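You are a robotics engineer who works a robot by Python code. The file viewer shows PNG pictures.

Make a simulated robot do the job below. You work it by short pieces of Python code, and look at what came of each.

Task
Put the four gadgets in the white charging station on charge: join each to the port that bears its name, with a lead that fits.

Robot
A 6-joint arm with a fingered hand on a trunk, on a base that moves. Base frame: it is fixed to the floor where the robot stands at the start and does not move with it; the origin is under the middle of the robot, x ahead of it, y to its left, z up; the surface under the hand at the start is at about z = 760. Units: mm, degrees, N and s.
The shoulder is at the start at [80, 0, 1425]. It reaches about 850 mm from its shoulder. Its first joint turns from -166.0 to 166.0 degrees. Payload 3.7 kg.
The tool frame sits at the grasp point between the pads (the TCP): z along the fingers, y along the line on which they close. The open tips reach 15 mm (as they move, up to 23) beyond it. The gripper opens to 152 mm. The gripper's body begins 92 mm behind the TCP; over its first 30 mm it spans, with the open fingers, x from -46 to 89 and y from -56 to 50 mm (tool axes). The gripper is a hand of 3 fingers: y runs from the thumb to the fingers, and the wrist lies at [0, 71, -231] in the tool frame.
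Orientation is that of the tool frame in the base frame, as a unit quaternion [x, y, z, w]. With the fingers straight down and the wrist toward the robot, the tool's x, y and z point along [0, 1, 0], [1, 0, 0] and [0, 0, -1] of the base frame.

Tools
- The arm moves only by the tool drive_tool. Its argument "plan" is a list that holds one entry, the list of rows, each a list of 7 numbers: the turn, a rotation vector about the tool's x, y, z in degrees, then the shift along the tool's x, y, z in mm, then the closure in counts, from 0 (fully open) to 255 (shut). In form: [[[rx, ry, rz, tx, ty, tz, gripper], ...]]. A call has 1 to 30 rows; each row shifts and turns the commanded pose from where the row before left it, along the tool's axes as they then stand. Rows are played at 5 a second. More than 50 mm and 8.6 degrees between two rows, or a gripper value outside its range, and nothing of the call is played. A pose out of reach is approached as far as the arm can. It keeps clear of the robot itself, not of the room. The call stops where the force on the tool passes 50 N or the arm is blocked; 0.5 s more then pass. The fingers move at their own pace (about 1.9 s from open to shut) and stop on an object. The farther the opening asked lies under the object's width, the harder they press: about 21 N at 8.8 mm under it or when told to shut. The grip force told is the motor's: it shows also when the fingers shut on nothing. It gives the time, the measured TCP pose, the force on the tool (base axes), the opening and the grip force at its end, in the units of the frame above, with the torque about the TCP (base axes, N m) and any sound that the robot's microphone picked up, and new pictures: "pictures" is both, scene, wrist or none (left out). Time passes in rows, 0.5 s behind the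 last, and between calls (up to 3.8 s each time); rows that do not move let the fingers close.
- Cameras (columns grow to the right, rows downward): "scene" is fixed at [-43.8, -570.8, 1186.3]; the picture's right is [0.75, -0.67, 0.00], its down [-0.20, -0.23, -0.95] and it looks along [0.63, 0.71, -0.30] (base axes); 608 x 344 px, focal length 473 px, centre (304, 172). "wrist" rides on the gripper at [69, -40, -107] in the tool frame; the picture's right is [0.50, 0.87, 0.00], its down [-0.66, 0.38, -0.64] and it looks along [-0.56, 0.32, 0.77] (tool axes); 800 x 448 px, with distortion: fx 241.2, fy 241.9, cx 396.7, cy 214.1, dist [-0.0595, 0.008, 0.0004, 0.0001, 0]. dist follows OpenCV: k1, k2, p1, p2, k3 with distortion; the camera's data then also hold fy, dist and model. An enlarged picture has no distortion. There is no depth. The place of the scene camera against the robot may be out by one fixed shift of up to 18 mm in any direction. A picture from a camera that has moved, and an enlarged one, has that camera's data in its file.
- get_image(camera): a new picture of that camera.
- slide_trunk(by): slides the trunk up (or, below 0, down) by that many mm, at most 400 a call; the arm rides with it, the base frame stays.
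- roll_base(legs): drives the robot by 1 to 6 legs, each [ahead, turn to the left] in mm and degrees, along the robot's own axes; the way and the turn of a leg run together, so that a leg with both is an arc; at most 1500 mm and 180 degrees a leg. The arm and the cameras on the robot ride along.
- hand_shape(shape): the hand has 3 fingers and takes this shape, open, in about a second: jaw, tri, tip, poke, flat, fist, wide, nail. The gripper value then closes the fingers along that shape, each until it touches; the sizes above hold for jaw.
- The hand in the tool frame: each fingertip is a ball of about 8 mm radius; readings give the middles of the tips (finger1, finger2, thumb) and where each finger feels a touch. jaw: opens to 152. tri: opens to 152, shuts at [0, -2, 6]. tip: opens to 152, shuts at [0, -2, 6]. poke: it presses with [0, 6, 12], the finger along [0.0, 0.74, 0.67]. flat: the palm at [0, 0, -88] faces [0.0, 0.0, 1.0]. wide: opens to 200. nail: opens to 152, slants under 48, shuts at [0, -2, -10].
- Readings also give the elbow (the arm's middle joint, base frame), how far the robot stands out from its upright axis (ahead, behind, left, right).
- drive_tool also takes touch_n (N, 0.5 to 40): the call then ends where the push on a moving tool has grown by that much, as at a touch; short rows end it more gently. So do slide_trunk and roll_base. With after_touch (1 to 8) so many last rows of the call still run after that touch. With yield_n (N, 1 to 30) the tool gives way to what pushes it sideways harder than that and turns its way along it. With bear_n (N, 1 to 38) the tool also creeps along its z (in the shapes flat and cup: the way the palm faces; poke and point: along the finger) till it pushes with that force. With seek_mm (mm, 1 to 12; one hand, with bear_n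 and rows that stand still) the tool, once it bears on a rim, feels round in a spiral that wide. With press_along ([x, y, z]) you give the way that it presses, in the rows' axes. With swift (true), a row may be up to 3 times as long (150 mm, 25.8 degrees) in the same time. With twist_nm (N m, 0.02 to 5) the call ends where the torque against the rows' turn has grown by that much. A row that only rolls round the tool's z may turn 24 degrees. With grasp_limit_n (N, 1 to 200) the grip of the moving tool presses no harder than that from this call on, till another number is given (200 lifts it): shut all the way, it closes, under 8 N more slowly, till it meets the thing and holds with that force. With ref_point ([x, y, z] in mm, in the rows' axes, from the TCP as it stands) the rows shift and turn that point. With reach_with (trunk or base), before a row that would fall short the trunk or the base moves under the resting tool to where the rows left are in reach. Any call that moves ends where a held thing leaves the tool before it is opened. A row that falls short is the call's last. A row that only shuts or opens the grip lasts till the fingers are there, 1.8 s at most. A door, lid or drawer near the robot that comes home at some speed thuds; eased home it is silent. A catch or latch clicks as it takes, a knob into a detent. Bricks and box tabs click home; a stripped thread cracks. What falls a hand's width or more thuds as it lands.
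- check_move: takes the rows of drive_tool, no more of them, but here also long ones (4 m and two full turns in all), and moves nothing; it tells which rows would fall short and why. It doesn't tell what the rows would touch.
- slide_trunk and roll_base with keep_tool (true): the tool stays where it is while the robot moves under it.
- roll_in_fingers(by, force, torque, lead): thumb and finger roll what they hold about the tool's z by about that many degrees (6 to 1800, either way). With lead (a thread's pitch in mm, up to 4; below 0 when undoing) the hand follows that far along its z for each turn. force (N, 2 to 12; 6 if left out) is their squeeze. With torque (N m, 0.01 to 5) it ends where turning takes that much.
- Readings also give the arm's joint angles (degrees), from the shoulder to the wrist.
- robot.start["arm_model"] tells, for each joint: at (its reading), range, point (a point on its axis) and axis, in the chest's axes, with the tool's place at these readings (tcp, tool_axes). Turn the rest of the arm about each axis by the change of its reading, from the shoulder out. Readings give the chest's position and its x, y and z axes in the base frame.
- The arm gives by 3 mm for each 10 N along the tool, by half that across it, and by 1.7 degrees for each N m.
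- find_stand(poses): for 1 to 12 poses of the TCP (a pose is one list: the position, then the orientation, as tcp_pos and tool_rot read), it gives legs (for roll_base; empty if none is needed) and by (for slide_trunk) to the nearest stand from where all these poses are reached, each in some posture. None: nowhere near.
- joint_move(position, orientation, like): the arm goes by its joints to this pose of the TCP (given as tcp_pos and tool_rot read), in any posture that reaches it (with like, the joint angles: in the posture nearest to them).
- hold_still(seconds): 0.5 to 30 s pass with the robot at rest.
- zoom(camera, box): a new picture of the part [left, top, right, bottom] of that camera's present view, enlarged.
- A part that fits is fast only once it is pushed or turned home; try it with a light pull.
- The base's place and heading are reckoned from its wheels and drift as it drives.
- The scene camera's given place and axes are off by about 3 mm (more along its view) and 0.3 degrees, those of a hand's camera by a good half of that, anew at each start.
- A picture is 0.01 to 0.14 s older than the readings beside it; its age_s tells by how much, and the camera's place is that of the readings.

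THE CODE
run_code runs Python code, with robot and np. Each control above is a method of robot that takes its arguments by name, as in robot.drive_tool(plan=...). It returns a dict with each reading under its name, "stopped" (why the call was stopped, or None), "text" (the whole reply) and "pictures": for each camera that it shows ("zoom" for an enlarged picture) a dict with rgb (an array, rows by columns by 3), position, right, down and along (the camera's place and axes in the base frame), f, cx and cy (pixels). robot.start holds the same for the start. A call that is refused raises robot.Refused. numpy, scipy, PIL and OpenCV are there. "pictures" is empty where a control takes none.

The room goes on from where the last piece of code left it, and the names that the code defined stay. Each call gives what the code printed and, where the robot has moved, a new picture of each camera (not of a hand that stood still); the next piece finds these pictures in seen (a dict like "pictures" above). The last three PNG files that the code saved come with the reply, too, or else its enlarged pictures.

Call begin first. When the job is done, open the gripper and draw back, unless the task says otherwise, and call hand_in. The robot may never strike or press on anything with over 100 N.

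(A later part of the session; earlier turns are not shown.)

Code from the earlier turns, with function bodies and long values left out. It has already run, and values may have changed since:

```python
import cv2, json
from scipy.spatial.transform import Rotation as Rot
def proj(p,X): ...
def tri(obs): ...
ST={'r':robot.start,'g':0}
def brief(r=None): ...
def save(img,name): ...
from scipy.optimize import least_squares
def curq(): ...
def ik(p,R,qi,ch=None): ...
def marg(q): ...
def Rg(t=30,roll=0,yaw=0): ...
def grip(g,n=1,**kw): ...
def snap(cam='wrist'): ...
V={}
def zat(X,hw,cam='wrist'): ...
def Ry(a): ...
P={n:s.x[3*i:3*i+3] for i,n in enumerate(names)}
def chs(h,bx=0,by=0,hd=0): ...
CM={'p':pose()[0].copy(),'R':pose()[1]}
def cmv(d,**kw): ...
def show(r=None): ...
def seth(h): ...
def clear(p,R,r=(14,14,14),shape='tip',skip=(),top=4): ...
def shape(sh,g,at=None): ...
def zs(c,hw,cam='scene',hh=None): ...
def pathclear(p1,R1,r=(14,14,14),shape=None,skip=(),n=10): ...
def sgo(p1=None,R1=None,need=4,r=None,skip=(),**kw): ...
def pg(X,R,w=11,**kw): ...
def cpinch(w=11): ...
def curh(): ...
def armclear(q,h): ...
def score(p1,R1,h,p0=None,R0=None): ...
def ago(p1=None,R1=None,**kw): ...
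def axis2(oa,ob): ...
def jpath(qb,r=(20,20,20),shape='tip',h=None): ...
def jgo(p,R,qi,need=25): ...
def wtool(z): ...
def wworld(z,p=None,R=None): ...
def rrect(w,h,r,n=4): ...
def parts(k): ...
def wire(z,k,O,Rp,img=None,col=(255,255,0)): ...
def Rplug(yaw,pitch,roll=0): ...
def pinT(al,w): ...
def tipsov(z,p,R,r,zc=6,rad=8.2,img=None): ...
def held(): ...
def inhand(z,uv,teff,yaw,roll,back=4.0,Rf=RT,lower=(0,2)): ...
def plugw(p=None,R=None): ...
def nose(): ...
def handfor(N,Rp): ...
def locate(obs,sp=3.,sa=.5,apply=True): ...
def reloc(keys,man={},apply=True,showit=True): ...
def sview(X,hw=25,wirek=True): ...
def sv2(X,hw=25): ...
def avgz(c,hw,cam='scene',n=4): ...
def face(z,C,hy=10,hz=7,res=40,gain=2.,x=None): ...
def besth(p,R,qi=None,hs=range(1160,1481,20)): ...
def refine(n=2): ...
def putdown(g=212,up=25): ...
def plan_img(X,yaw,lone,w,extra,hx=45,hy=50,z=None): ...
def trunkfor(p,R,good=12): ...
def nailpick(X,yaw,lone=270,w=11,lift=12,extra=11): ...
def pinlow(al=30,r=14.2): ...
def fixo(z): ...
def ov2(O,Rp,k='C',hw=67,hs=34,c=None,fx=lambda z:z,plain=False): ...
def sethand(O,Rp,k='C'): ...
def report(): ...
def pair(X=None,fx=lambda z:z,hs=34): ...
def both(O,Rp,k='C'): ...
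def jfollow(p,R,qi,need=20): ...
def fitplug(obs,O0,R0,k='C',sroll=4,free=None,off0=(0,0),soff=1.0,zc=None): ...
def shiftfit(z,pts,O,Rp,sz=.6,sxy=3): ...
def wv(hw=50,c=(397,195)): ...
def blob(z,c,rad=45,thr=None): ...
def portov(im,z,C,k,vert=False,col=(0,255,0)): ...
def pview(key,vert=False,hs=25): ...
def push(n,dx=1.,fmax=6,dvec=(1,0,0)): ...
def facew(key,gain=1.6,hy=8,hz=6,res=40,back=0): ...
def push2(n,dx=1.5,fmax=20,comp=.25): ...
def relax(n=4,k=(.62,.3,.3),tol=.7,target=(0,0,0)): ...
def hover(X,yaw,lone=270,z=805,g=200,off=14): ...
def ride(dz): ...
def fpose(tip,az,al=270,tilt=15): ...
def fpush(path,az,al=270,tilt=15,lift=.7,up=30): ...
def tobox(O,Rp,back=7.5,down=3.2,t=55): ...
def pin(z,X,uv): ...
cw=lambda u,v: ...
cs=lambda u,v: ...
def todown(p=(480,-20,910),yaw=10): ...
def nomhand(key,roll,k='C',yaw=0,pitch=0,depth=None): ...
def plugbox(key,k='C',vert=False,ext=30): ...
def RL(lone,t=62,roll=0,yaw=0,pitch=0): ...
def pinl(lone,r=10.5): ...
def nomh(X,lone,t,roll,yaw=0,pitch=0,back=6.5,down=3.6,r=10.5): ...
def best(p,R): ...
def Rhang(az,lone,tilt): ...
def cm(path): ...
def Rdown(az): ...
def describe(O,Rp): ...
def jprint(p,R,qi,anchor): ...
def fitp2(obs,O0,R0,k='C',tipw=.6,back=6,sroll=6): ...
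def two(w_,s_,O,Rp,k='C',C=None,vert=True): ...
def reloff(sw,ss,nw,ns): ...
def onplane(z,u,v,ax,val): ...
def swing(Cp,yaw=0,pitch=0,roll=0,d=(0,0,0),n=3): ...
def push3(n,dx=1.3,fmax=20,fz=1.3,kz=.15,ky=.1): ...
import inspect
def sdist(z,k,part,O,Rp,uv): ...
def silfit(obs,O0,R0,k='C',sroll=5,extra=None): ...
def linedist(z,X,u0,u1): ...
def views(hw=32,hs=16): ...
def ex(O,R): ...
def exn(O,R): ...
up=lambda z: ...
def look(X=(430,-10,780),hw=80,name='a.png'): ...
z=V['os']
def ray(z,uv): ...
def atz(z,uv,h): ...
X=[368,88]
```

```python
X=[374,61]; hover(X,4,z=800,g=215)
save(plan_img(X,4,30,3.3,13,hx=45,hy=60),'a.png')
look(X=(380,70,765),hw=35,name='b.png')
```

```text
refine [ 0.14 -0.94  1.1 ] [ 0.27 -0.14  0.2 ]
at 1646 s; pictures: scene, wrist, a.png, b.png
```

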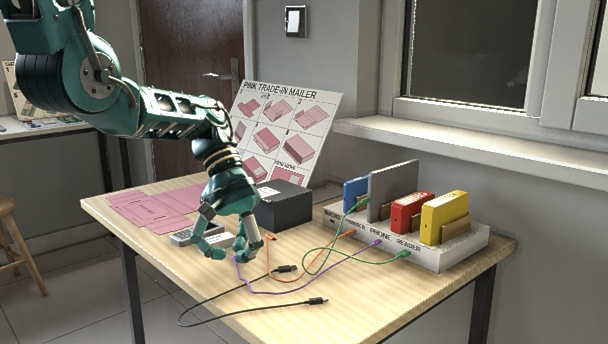

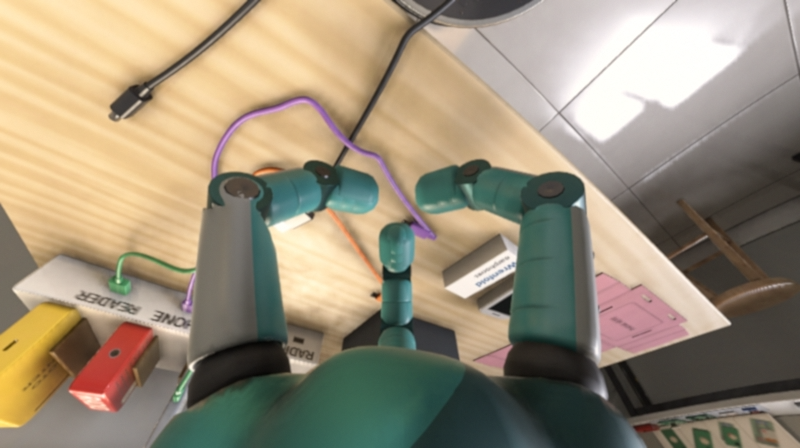

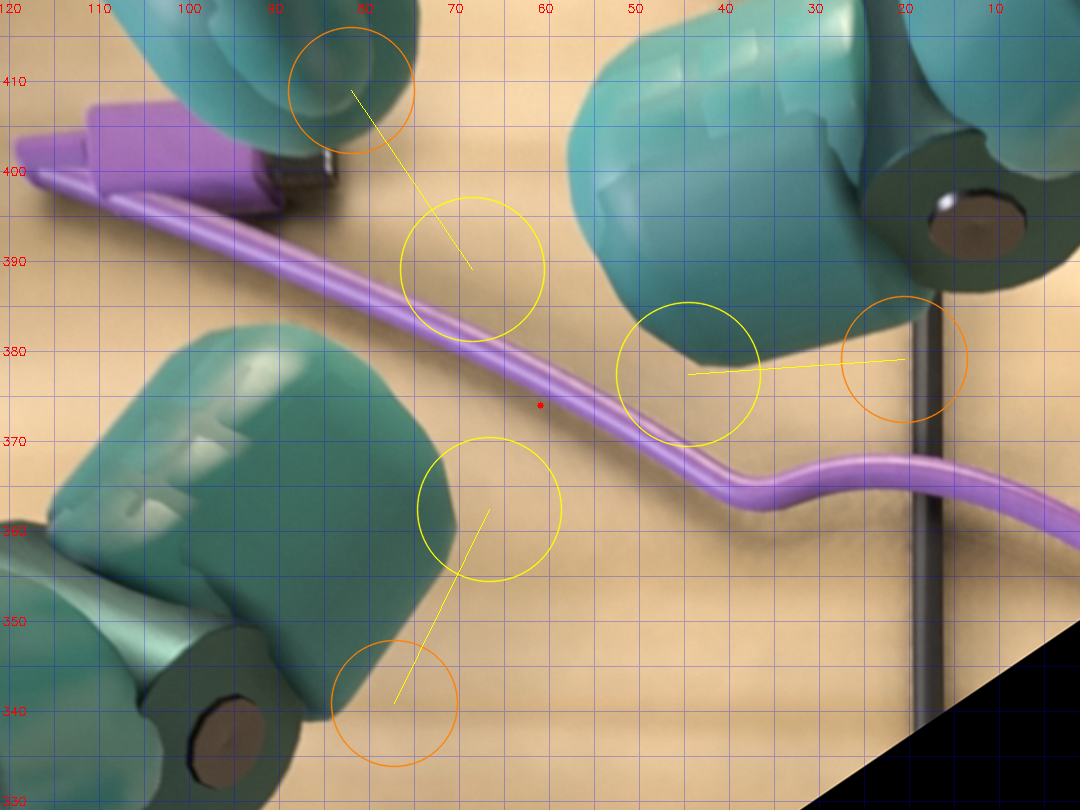

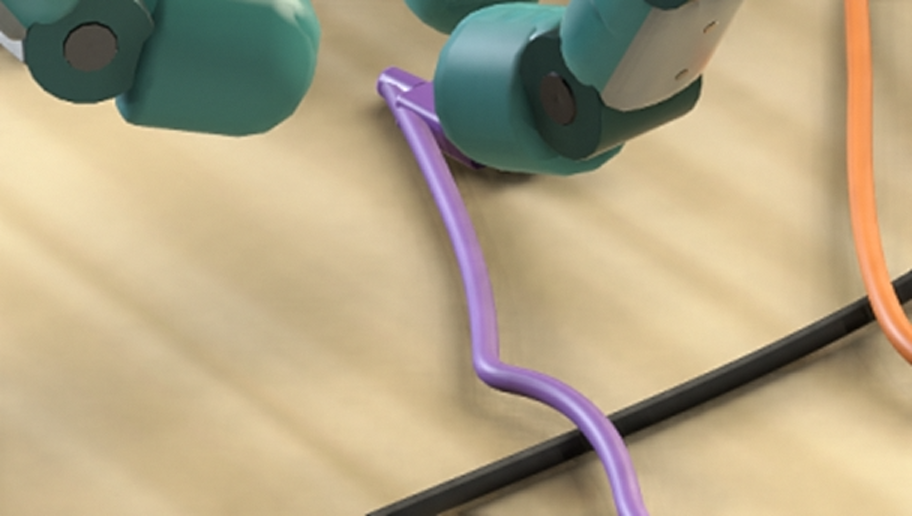

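```python
X=[377.3,60.3]
print(nailpick(X,1,30,3.3,lift=16,extra=15))
sgo(CM['p']+[-8,0,35],step=8,tail=1,touch_n=3); show()
look(X=(380,60,790),hw=60,name='a.png')
```

```text
z [378.5, 58.9, 757.5] F [0.4, -0.2, -0.5] w 18.9 gf 0.1 tips [[14.9, 8.8, -10.2], [-15.3, 9.0, -10.6], [0.5, -17.7, -10.0]] touch [[14.9, 8.4, -2.2], [-15.8, 9.5, -1.9], None] stopped in row 19: the force on the tool changed by as much as was asked; the commanded pose now lies on the row's line, as far along as the tool got
z [378.6, 59.0, 757.2] F [-0.52, -0.03, 2.31] w 18.3 gf 0.1 tips [[14.9, 8.8, -10.2], [-15.3, 9.0, -10.6], [0.2, -17.4, -9.8]] touch [[15.4, 9.0, -1.9], [-15.2, 9.0, -1.6], None] 
z [380.0, 60.1, 759.7] F [-0.26, -0.15, 4.51] w 0.2 gf 1.3 tips [[7.8, 4.6, -8.9], [-8.1, 5.3, -8.0], [0.2, -8.5, -7.8]] touch [[7.6, 5.5, -0.7], [-7.9, 4.4, -0.4], [-1.2, -4.0, -0.6]] 
z [378.8, 61.7, 773.3] F [-0.18, 0.09, 0.22] w 0.2 gf 4.6 tips [[7.4, 4.8, -8.1], [-8.1, 3.7, -9.2], [0.2, -8.5, -7.8]] touch None 
False
z [370.7, 58.9, 806.3] F [0.3, 0.0, -0.1] w 0.2 gf 5.1 tips [[7.4, 4.8, -8.1], [-8.1, 3.7, -9.2], [0.2, -8.5, -7.8]] touch None
at 1657 s; pictures: scene, wrist, pick.png, a.png
```

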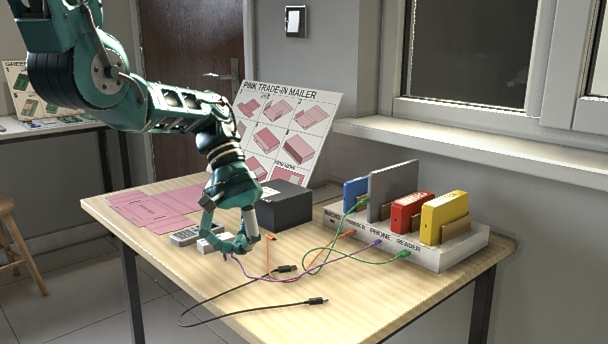

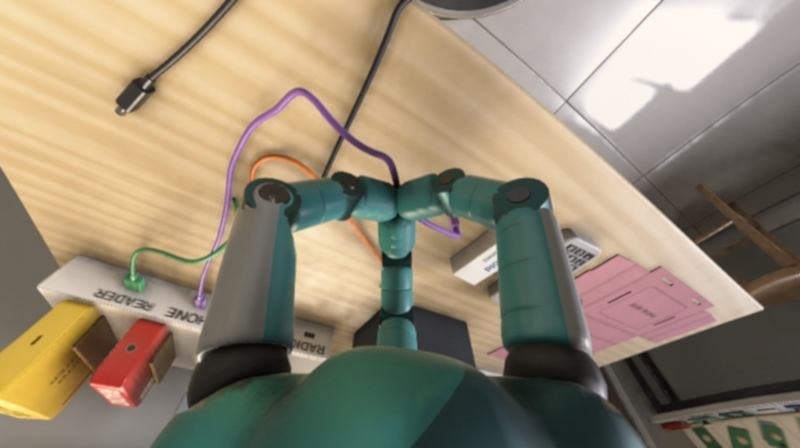

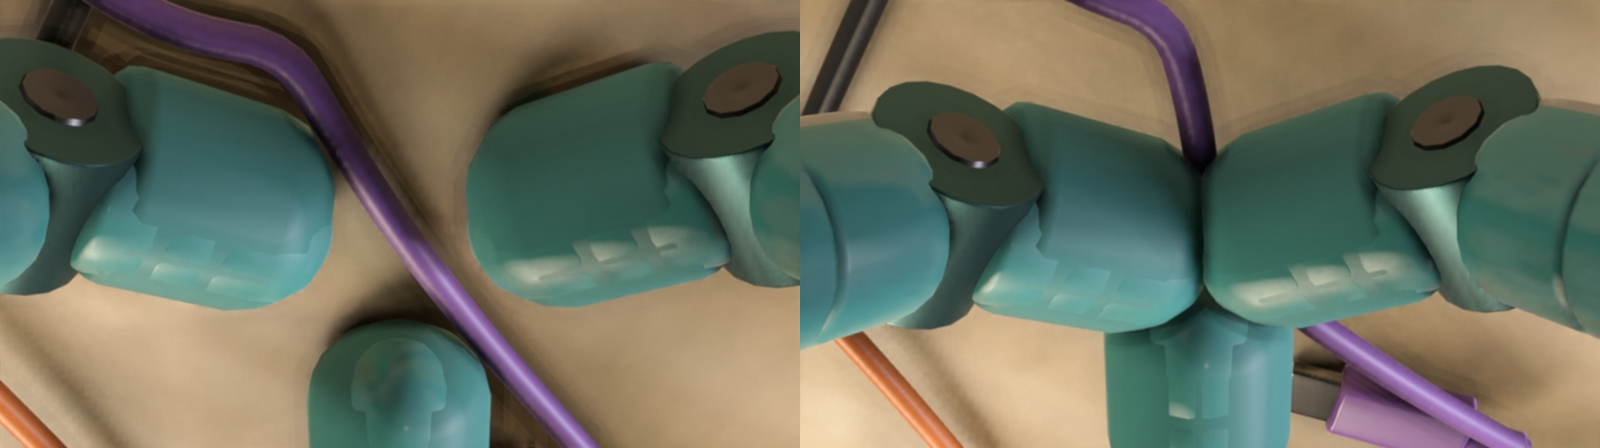

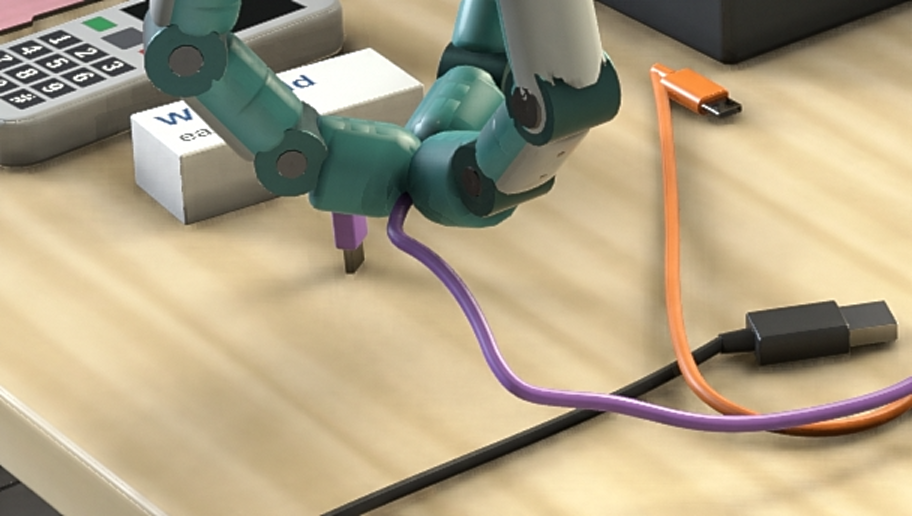

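```python
ago([350,58,825],Rg(0,0,40),step=8,astep=5,tail=1,touch_n=3); show()
ago([320,55,820],Rg(0,0,88),step=8,astep=5,tail=2,touch_n=3); show(); print(curq(),curh())
look(X=(320,40,780),hw=70,name='a.png')
```

```text
z [349.5, 57.0, 821.1] F [-0.7, 0.0, -0.2] w 0.2 gf 5.2 tips [[7.4, 4.8, -8.1], [-6.9, 4.8, -8.8], [0.2, -8.5, -7.8]] touch None 
z [319.4, 54.0, 818.3] F [-0.11, -0.37, -0.2] w 0.2 gf 5.0 tips [[7.4, 4.8, -8.1], [-6.9, 4.8, -8.8], [0.2, -8.5, -7.8]] touch None 
[ -18.9  -18.2   97.2  -20.4  -42.4 -148.4] 1467.7
at 1662 s; pictures: scene, wrist, a.png
```

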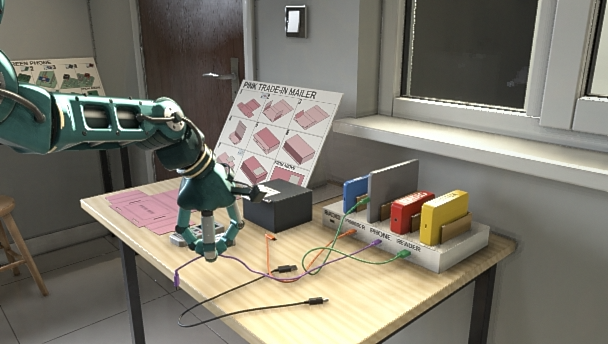

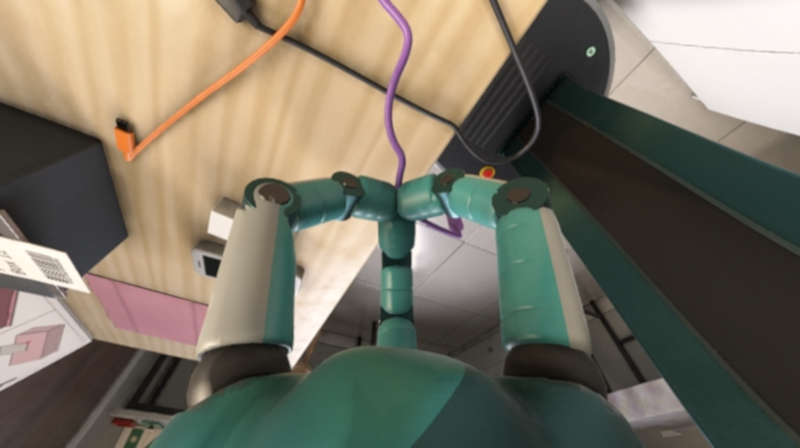

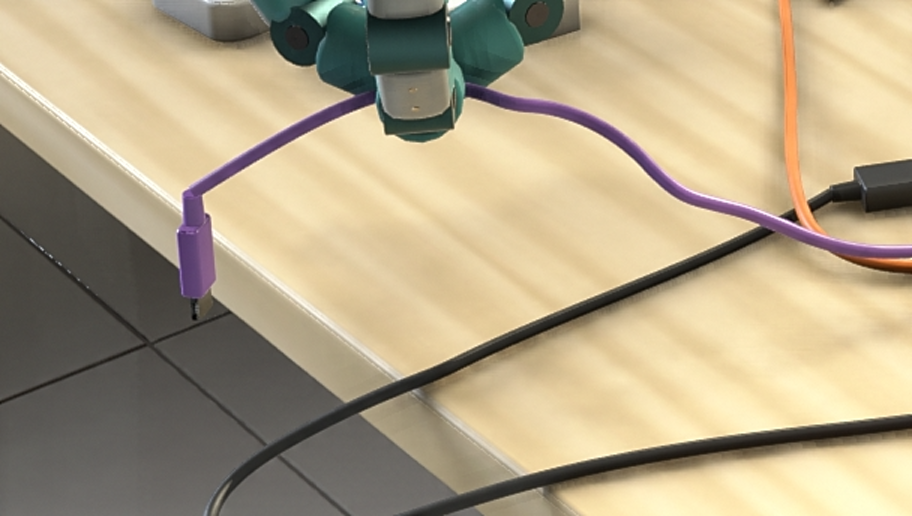

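```python
ago([315,58,772],step=8,tail=1,touch_n=3)
r=cmv([0,0,755-CM['p'][2]],step=1.5,touch_n=1.5,quiet=True); show()
look(X=(300,50,760),hw=60,name='a.png'); V['w']=wworld(zs([440,225],80,'wrist')); save(V['w']['rgb'],'b.png')
```

```text
z [314.6, 58.1, 759.8] F [-0.5, -0.3, 0.6] w 0.2 gf 5.2 tips [[7.4, 4.8, -8.1], [-6.9, 4.8, -8.8], [0.2, -8.5, -7.8]] touch [None, None, [-0.4, -3.2, -1.7]] stopped in row 8: the force on the tool changed by as much as was asked; the commanded pose now lies on the row's line, as far along as the tool got
at 1667 s; pictures: scene, wrist, a.png, b.png
```

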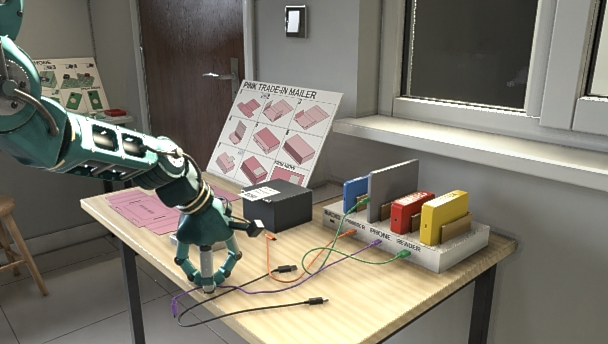

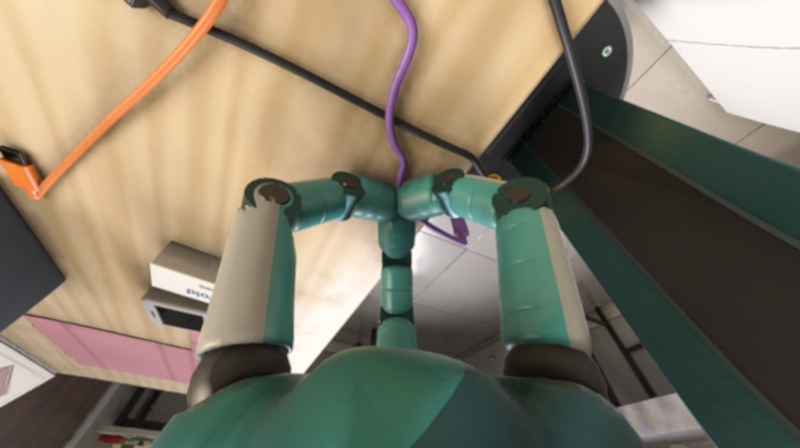

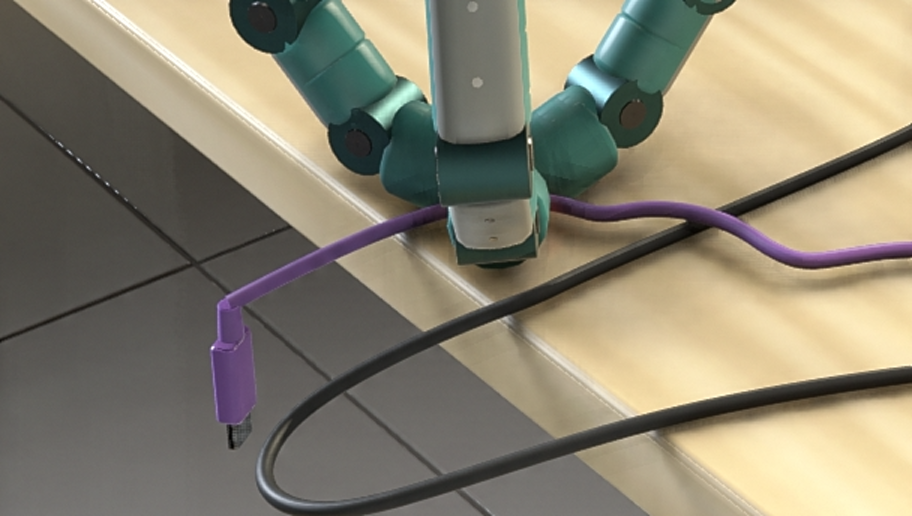

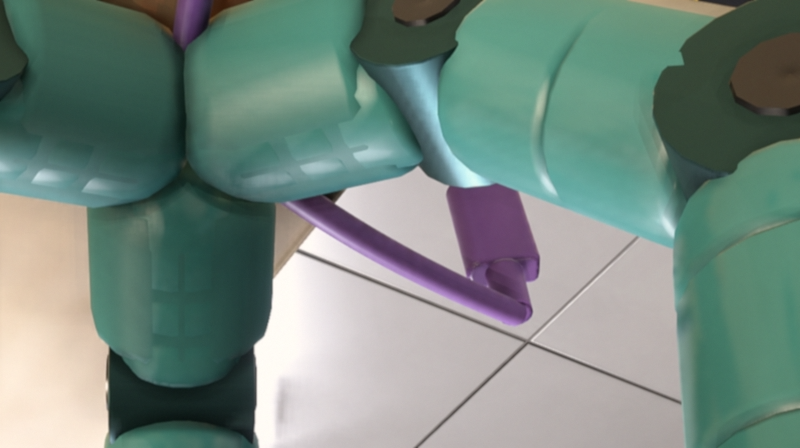

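```python
def ray(z,u,v=None):
    if v is None: u,v=u
    x,y=(u-z['cx'])/z['f'],(v-z['cy'])/z.get('fy',z['f'])
    if z.get('dist') is not None and 'dist' in z:
        x,y=cv2.undistortPoints(np.array([[[x,y]]],float),np.eye(3),np.array(z['dist'],float))[0,0]
    d=np.array(z['along'])+x*np.array(z['right'])+y*np.array(z['down']); return np.array(z['position']),d/np.linalg.norm(d)
print(tri([(V['w'],517,311),(V['os'],229/1.5,303/1.5)]))
for g in (249,244,238,230,220): grip(g,2,grasp_limit_n=200)
cmv([0,0,30],step=6,quiet=True,tail=2)
look(X=(300,50,760),hw=60,name='a.png')
```

```text
(array([256.91,  70.97, 756.65]), array([0.73, 0.73]))
at 1672 s; pictures: scene, wrist, a.png
```

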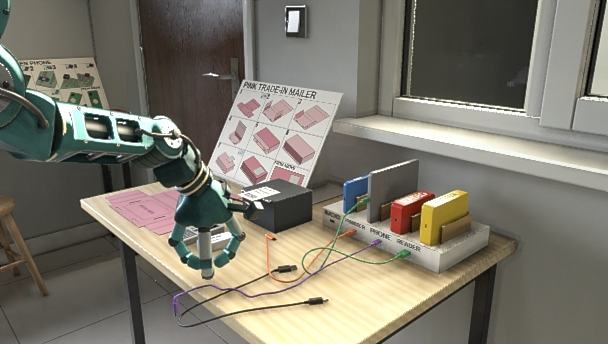

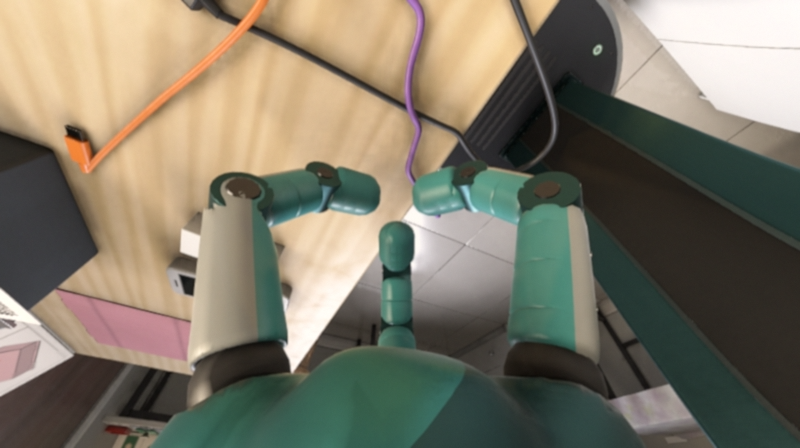

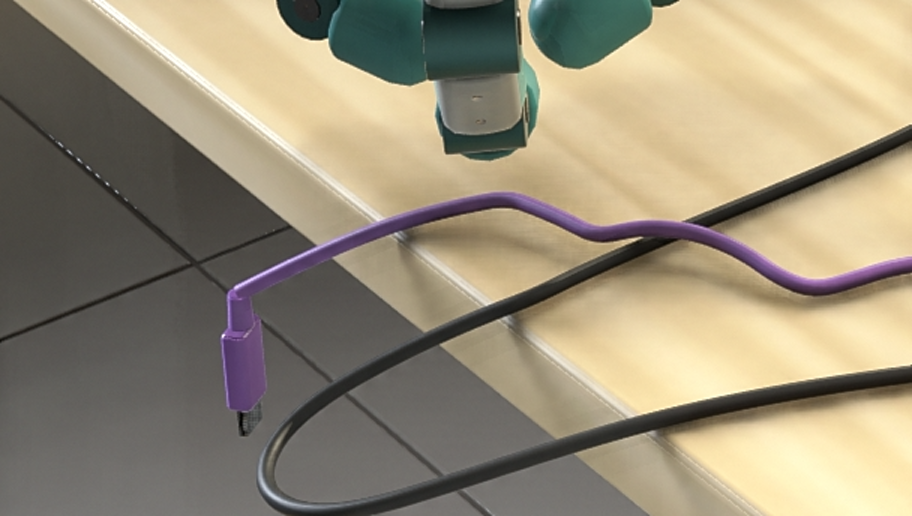

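```python
ago([320,58,860],Rg(0,0,55),step=20,astep=7); shape('tip',222)
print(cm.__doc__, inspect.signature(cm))
for p in ([262,58,795],[258,66,760]):
    print([(h,round(float(score(np.array(p,float),Rg(0,0,40),h)),1)) for h in (1400,1430,1450,1470)])
ago([262,58,800],Rg(0,0,40),step=15,astep=6,tail=2); brief(ST['r']); refine(1)
look(X=(258,66,750),hw=26,name='a.png'); V['w']=wworld(zat([258,66,748],50)); save(V['w']['rgb'],'b.png')
```

```text
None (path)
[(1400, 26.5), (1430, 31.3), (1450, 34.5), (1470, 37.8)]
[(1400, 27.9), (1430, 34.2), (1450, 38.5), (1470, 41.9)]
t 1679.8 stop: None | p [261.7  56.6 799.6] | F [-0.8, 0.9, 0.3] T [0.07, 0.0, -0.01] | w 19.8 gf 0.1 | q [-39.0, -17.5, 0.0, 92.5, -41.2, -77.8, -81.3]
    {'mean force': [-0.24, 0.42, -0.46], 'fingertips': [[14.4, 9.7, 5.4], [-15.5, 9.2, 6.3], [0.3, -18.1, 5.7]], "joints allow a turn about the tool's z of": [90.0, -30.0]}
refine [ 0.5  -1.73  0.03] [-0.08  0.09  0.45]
at 1681 s; pictures: scene, wrist, a.png, b.png
```

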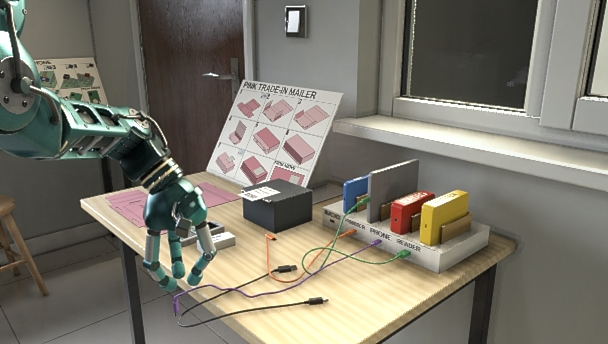

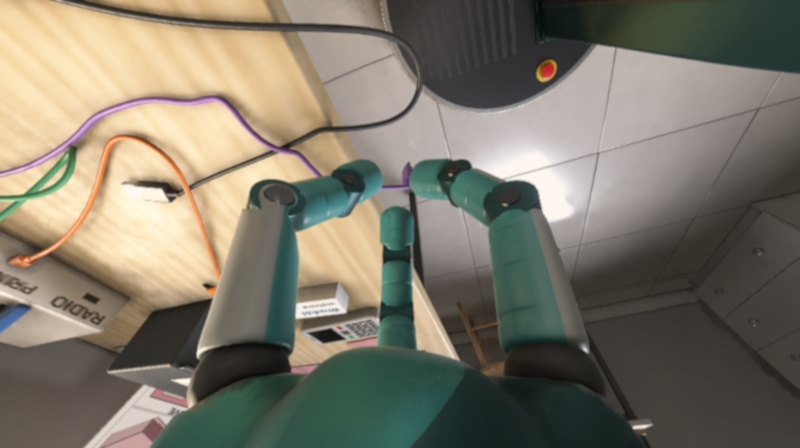

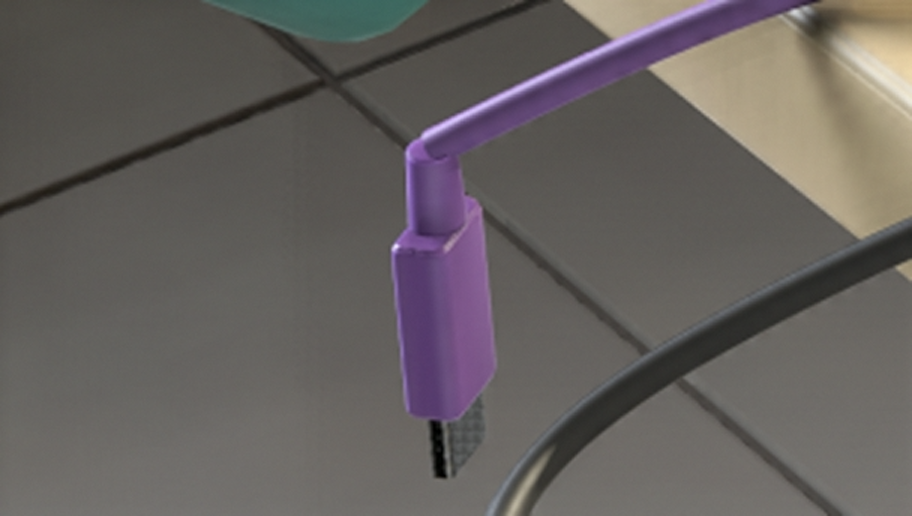

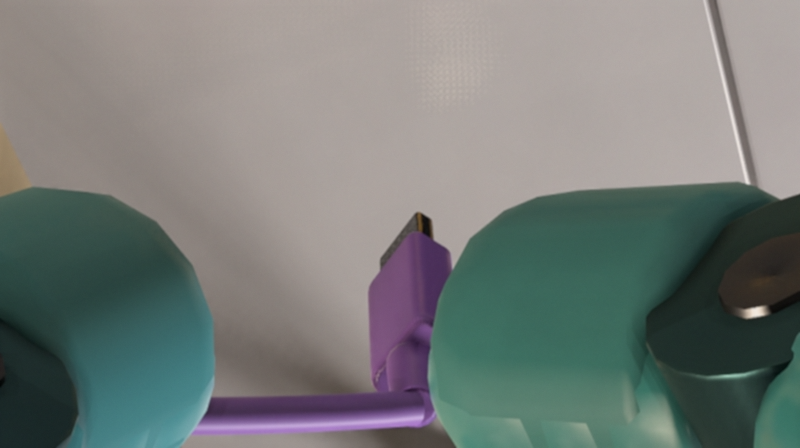

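```python
sgo([255,62,795],step=10,tail=2); refine(1)
look(X=(258,66,746),hw=20,name='a.png'); V['w']=wworld(zat([256,66,746],40)); save(V['w']['rgb'],'b.png')
```

```text
refine [-0.03 -0.17  0.23] [ 0.04  0.01 -0.  ]
at 1683 s; pictures: scene, wrist, a.png, b.png
```

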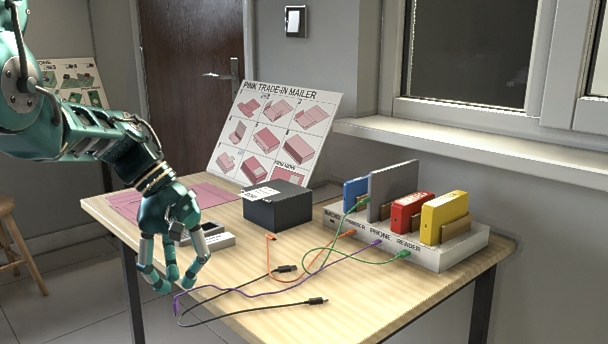

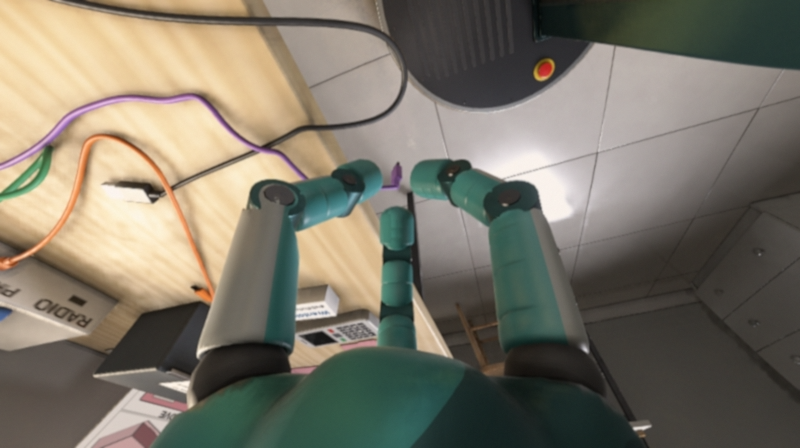

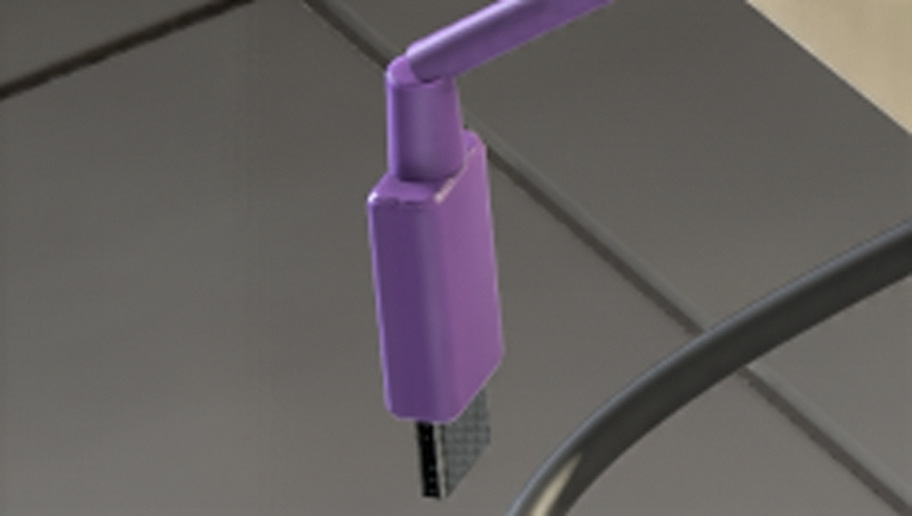

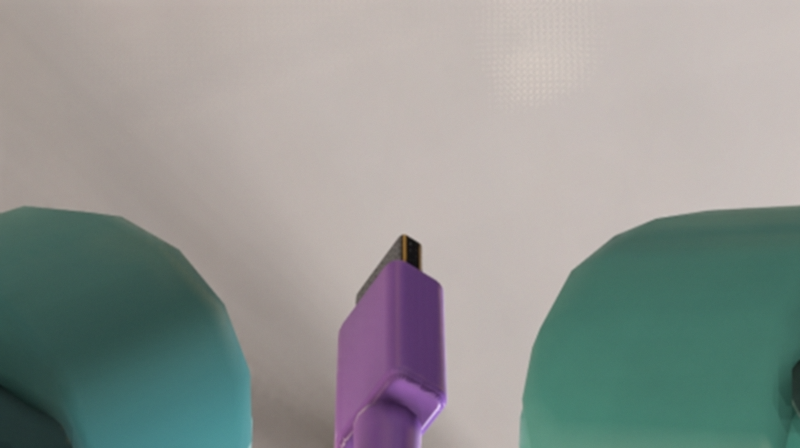

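```python
def silfit2(obs,O0,R0,k='C',sroll=30,free=None,soff=3.,extra=None,stilt=30):
    def sh(z,x):
        if z is not free: return z
        q=dict(z); q['position']=np.array(z['position'])-x[6]*np.array(z['right'])+x[7]*np.array(z['down']); return q
    def f(x):
        R=R0*Rot.from_rotvec(np.radians(x[3:6])); O=O0+x[:3]; r=[]
        for z,pt,uv in obs:
            z=sh(z,x)
            if isinstance(pt,int): r.append(sdist(z,k,pt,O,R,uv)/.15)
            else:
                X=O+R.apply(pt); r+=list((proj(z,X)-uv)*((X-z['position'])@z['along'])/z['f']/.4)
        return np.r_[r,x[:3]/15,x[3]/sroll,x[4:6]/stilt,x[6:]/soff,(extra(O,R) if extra else [])]
    from scipy.optimize import approx_fprime
    jac=lambda x:np.array([(f(x+np.eye(8)[i]*.02)-f(x-np.eye(8)[i]*.02))/.04 for i in range(8)]).T
    s=least_squares(f,np.zeros(8),jac=jac); print('res',(s.fun[:-8]*.15).round(2),'off',s.x[6:].round(2))
    if free is not None: V['os2']=sh(free,s.x)
    O,R=O0+s.x[:3],R0*Rot.from_rotvec(np.radians(s.x[3:6])); describe(O,R); return O,R
w_,s_=V['w'],V['os']
S=lambda L,f=1.5:[(u/f,v/f) for u,v in L]
obs=[(w_,0,uv) for uv in [(337,420),(339,330),(365,293),(388,263),(402,260),(440,283),(443,340),(446,400)]]+[(w_,1,uv) for uv in [(358,295),(385,258),(403,235),(420,242),(422,265)]]
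obs+=[(s_,0,uv) for uv in S([(368,205),(377,300),(386,405),(415,421),(452,422),(480,388),(502,355),(494,250),(486,145),(470,130),(380,181)])]+[(s_,1,uv) for uv in S([(417,440),(423,495),(445,498),(470,465),(490,437),(487,405)])]+[(s_,2,uv) for uv in S([(386,80),(388,160),(460,110),(400,57)])]
O,Rp=silfit2(obs,np.array([256,68,750.]),Rdown(45),free=s_,soff=2)
two(w_,V['os2'],O,Rp)
```

```text
res [-0.24  0.03 -0.16 -0.09  0.   -0.04 -0.09  0.02  0.16  0.01  0.11  0.01 -0.11  0.12  0.11  0.18 -0.2  -0.02 -0.34 -0.18 -0.07  0.04  0.36 -0.05 -0.13  0.1
  0.26  0.    0.12  0.09 -0.12  0.01  0.11 -0.35] off [1.06 1.52]
O [262.3  81.8 742. ] axis [-0.01  0.   -1.  ] wide az 39.4
at 1683 s; pictures: a.png
```

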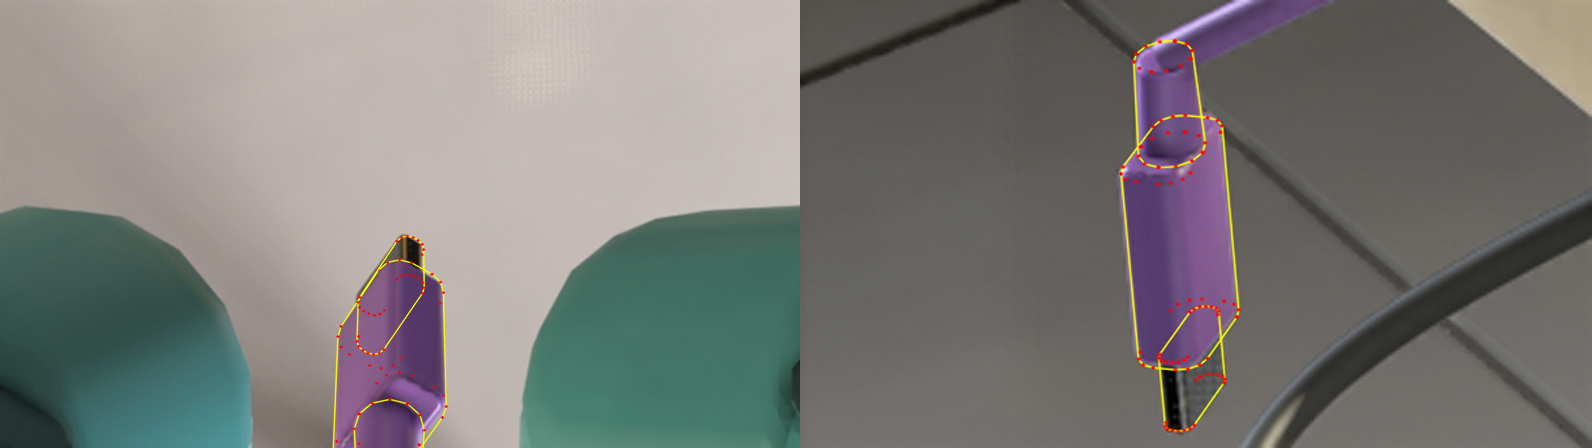

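```python
obs1=obs
sgo([262,75,797],Rg(0,0,70),step=10,astep=6,tail=2); refine(1)
w2=wworld(zs(proj(wworld(snap('wrist')),O+[0,0,-5]),44,'wrist')); save(wire(w2,'C',O,Rp),'a.png'); save(w2['rgb'],'b.png')
```

```text
refine [ 0.23  0.27 -0.13] [-0.02  0.03 -0.2 ]
at 1686 s; pictures: scene, wrist, a.png, b.png
```

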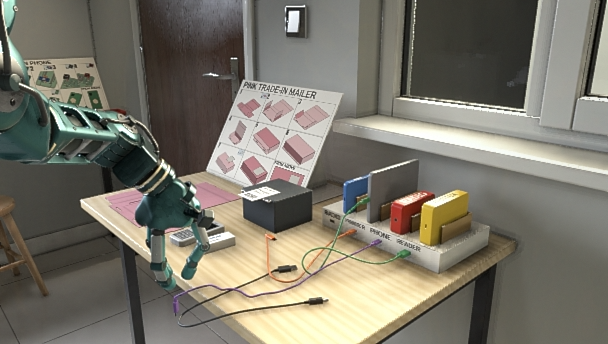

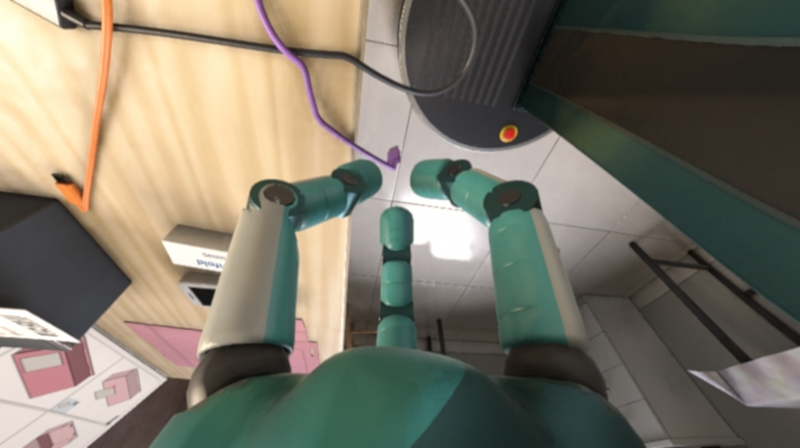

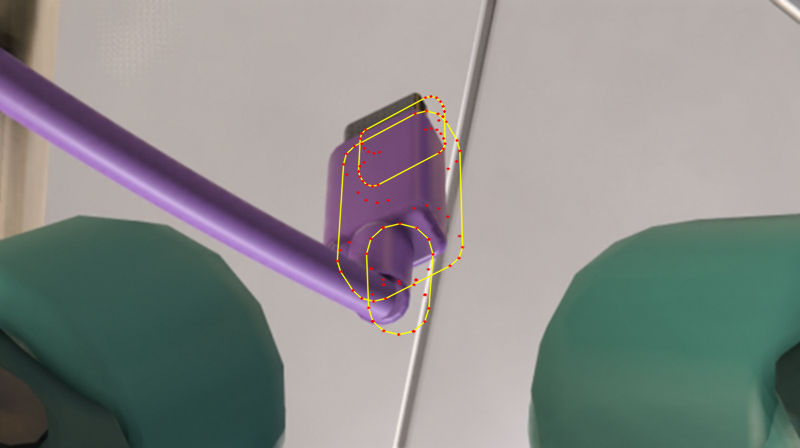

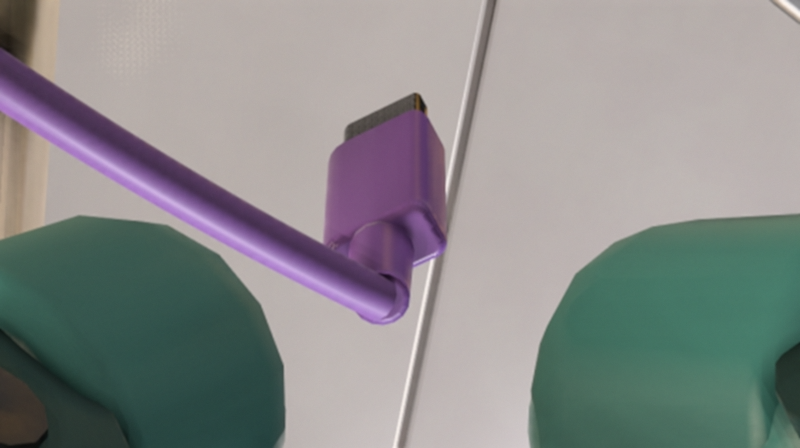

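```python
obs=obs1+[(w2,0,uv) for uv in [(324,235),(329,165),(345,143),(380,125),(418,110),(444,148),(446,240),(438,256),(415,266)]]+[(w2,1,uv) for uv in [(345,130),(380,109),(415,93)]]+[(w2,2,uv) for uv in [(409,300),(385,324),(362,315)]]
O,Rp=silfit2(obs,O,Rp,free=s_,soff=2)
Oh,Rh=O,Rp
Rq=Rg(0,0,42)
print(clear(O+[0,0,11.5],Rq,(16,16,16)))
sgo(O+[0,0,40],Rq,g=226,step=10,astep=6,tail=1)
sgo(O+[0,0,24],Rq,step=4,tail=2,touch_n=1.5); show()
ov2(O,Rp,'C',hw=50,hs=30,c=[397,190])
```

```text
res [-0.13  0.02 -0.24 -0.21 -0.17 -0.   -0.    0.12  0.1  -0.06  0.02 -0.03 -0.06  0.1   0.11  0.18 -0.16  0.02 -0.31 -0.19 -0.07  0.06  0.44 -0.01 -0.14  0.17
  0.34  0.04  0.11  0.07 -0.13  0.01  0.15 -0.23  0.04  0.04 -0.16 -0.19  0.14  0.13  0.14  0.1  -0.16  0.23  0.27  0.23 -0.2  -0.05 -0.09] off [0.99 5.02]
O [263.3  84.5 736.2] axis [-0.  0. -1.] wide az 38.8
[(-5.7, 'table', 'th1'), (0.2, 'table', 'th0'), (7.2, 'table', 'f21'), (10.7, 'table', 'f20')]
Traceback (most recent call last):
  File "code364", line 7, in <module>
    sgo(O+[0,0,24],Rq,step=4,tail=2,touch_n=1.5); show()
    ~~~^^^^^^^^^^^^^^^^^^^^^^^^^^^^^^^^^^^^^^^^^
  File "code64", line 11, in sgo
    if c[0]<need: raise Exception(f'too close {c}')
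                  ^^^^^^^^^^^^^^^^^^^^^^^^^^^^^^^^^
Exception: too close (1.9, 'table', 'th0', np.float64(1.0))
at 1687 s; pictures: scene, wrist
```

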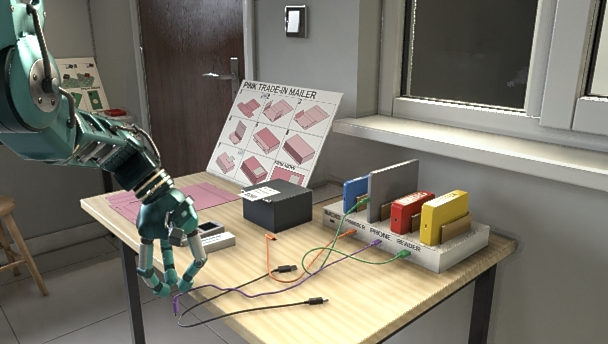

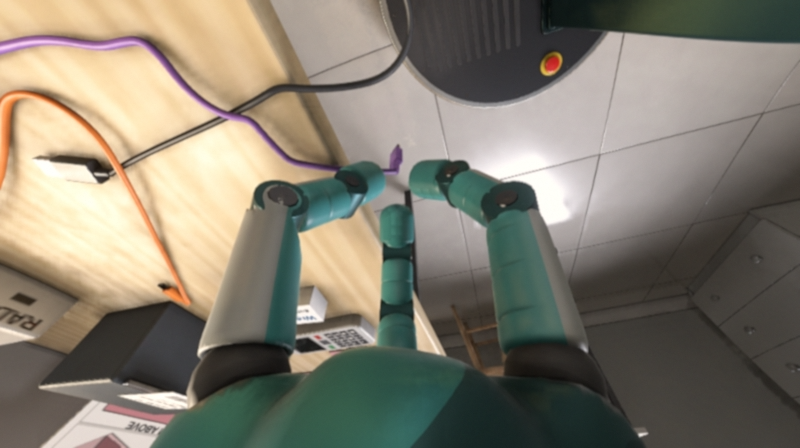

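```python
for yaw in (25,30,35):
  for r_ in (16,13,10):
    print(yaw,r_,clear(np.array([262.5,82,741+11.5]),Rg(0,0,yaw),(r_,)*3,top=2), clear(np.array([262.5,82,741+11.5]),Rg(-6,0,0).inv().inv()*Rg(0,0,0).inv()*Rg(0,0,yaw),(r_,)*3,top=1), clear(np.array([262.5,82,741+11.5]),Ry(-6)*Rg(0,0,yaw),(r_,)*3,top=1))
ov2(O,Rp,'C',hw=50,hs=36,c=[397,175])
```

```text
25 16 [(-0.2, 'table', 'f21'), (3.7, 'table', 'f20')] [(-2.2, 'table', 'f21')] [(2.2, 'table', 'f21')]
25 13 [(0.8, 'table', 'f21'), (5.1, 'table', 'f20')] [(-1.1, 'table', 'f21')] [(2.9, 'table', 'f21')]
25 10 [(1.8, 'table', 'f21'), (6.3, 'table', 'th1')] [(0.2, 'table', 'f21')] [(3.8, 'table', 'f21')]
30 16 [(2.2, 'table', 'f21'), (2.2, 'table', 'th1')] [(0.3, 'table', 'f21')] [(4.3, 'table', 'f21')]
30 13 [(3.0, 'table', 'f21'), (3.0, 'table', 'th1')] [(1.3, 'table', 'f21')] [(5.0, 'table', 'f21')]
30 10 [(4.0, 'table', 'f21'), (4.0, 'table', 'th1')] [(2.5, 'table', 'f21')] [(5.8, 'table', 'f21')]
35 16 [(-0.2, 'table', 'th1'), (3.7, 'table', 'th0')] [(-2.2, 'table', 'th1')] [(2.2, 'table', 'th1')]
35 13 [(0.8, 'table', 'th1'), (5.1, 'table', 'th0')] [(-1.1, 'table', 'th1')] [(2.9, 'table', 'th1')]
35 10 [(1.8, 'table', 'th1'), (6.3, 'table', 'f21')] [(0.2, 'table', 'th1')] [(3.8, 'table', 'th1')]
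at 1687 s; pictures: a.png, b.png
```

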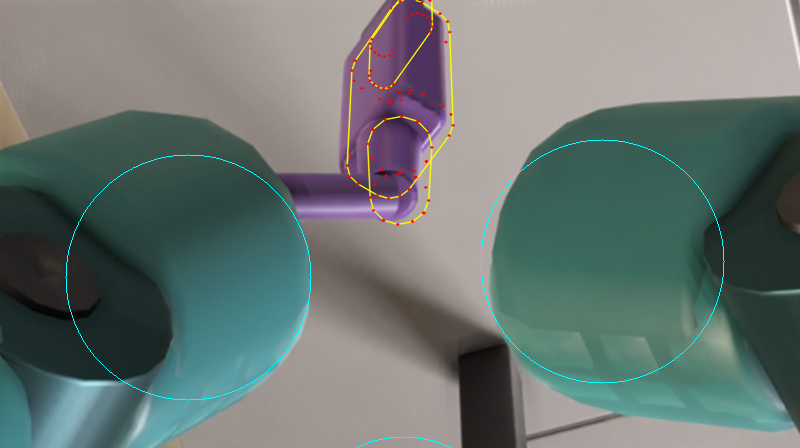

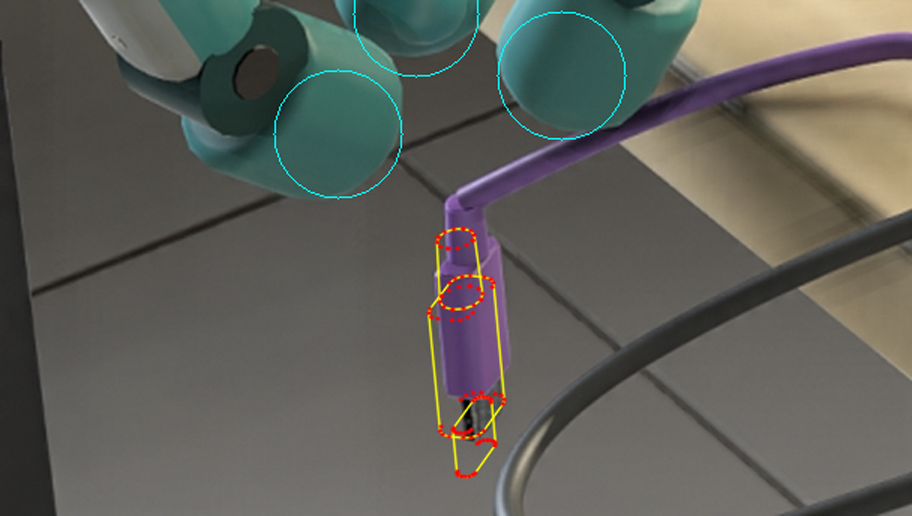

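```python
w3,s3=V['w'],V['os']
obs3=[(w3,0,uv) for uv in [(342,160),(344,65),(370,25),(443,20),(446,120),(435,138)]]+[(w3,2,uv) for uv in [(417,200),(400,221),(357,150),(419,160)]]+[(s_,)+o[1:] for o in obs1 if o[0] is s_]
O,Rp=silfit2(obs3,O,Rp,free=s_,soff=.8)
for c in range(-60,131,15):
    R=RL(c,90); p=P['blue']+[-29,0,0]
    out=[]
    for h in (1260,1300,1340,1380):
        q,e=ik(p,R,[16,8,61,104,-59,-25-c],chs(h)); out.append((round(float(marg(q))),round(float(e))))
    print(c,out,q.round(),clear(p,R,(10,10,10),top=1))
```

```text
res [-0.45 -0.03 -0.19  0.01  0.   -0.13 -0.16 -0.01  0.03 -0.32  0.19  0.14  0.15 -0.21 -0.03 -0.3  -0.12 -0.06 -0.01  0.37  0.03 -0.18  0.12  0.32  0.11  0.25
  0.18 -0.01  0.08  0.03 -0.23] off [0.25 1.33]
O [262.8  80.8 742.4] axis [-0.01  0.01 -1.  ] wide az 39.7
-60 [(2, 0), (1, 0), (0, 23), (0, 51)] [ -3.  21.  13. 164. -85. -25.] [(-29.5, 'table', 'wrist')]
-45 [(16, 0), (13, 0), (11, 15), (11, 43)] [ -0.  21.  13. 153. -81. -34.] [(-18.2, 'table', 'wrist')]
-30 [(31, 0), (26, 0), (11, 5), (11, 33)] [  2.  22.  13. 144. -77. -44.] [(-3.5, 'table', 'wrist')]
-15 [(47, 0), (39, 0), (31, 0), (11, 21)] [  3.  23.  13. 136. -71. -53.] [(13.4, 'blue', 'f10')]
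0 [(64, 0), (54, 0), (45, 0), (11, 8)] [  4.  23.  13. 130. -64. -62.] [(13.4, 'blue', 'f10')]
15 [(64, 0), (69, 0), (54, 0), (28, 0)] [  3.  17.  30. 120. -50. -62.] [(13.4, 'blue', 'f10')]
30 [(59, 0), (68, 0), (61, 0), (42, 0)] [  2.  12.  44. 105. -37. -57.] [(13.4, 'blue', 'f10')]
45 [(56, 0), (66, 0), (66, 0), (50, 0)] [ -0.   9.  52.  87. -27. -49.] [(13.4, 'blue', 'f10')]
60 [(53, 0), (63, 0), (69, 0), (55, 0)] [ -3.   7.  57.  60. -19. -33.] [(12.0, 'box', 'cam')]
75 [(52, 0), (61, 0), (69, 0), (58, 0)] [ -6.   7.  60.  18. -16.  -2.] [(12.7, 'box', 'cam')]
90 [(52, 0), (61, 0), (69, 0), (7, 0)] [ -10.    7.   60.  157.   19. -152.] [(13.4, 'blue', 'th0')]
105 [(6, 0), (13, 0), (21, 0), (29, 0)] [ -13.    8.   58.  130.   26. -136.] [(1.6, 'table', 'cam')]
120 [(3, 0), (9, 0), (15, 0), (21, 0)] [ -16.   10.   54.  112.   34. -129.] [(-11.8, 'table', 'cam')]
at 1687 s; pictures: none, as the robot has not moved
```

```python
Rq=Rg(0,0,29); Rp=Rdown(39.7)
sgo(O+[-1,0,32],Rq,g=229,step=5,astep=5,tail=1,need=1)
r=sgo(O+[-1,0,21],Rq,step=2,tail=2,touch_n=1.2,need=0); show()
ov2(O,Rp,'C',hw=50,hs=30,c=[397,185])
```

```text
z [261.6, 81.9, 763.6] F [-0.45, -0.04, -0.09] w 15.5 gf 0.1 tips [[14.8, 8.4, 5.9], [-13.9, 8.4, 6.2], [-0.5, -15.2, 5.8]] touch None
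at 1690 s; pictures: scene, wrist, a.png, b.png
```

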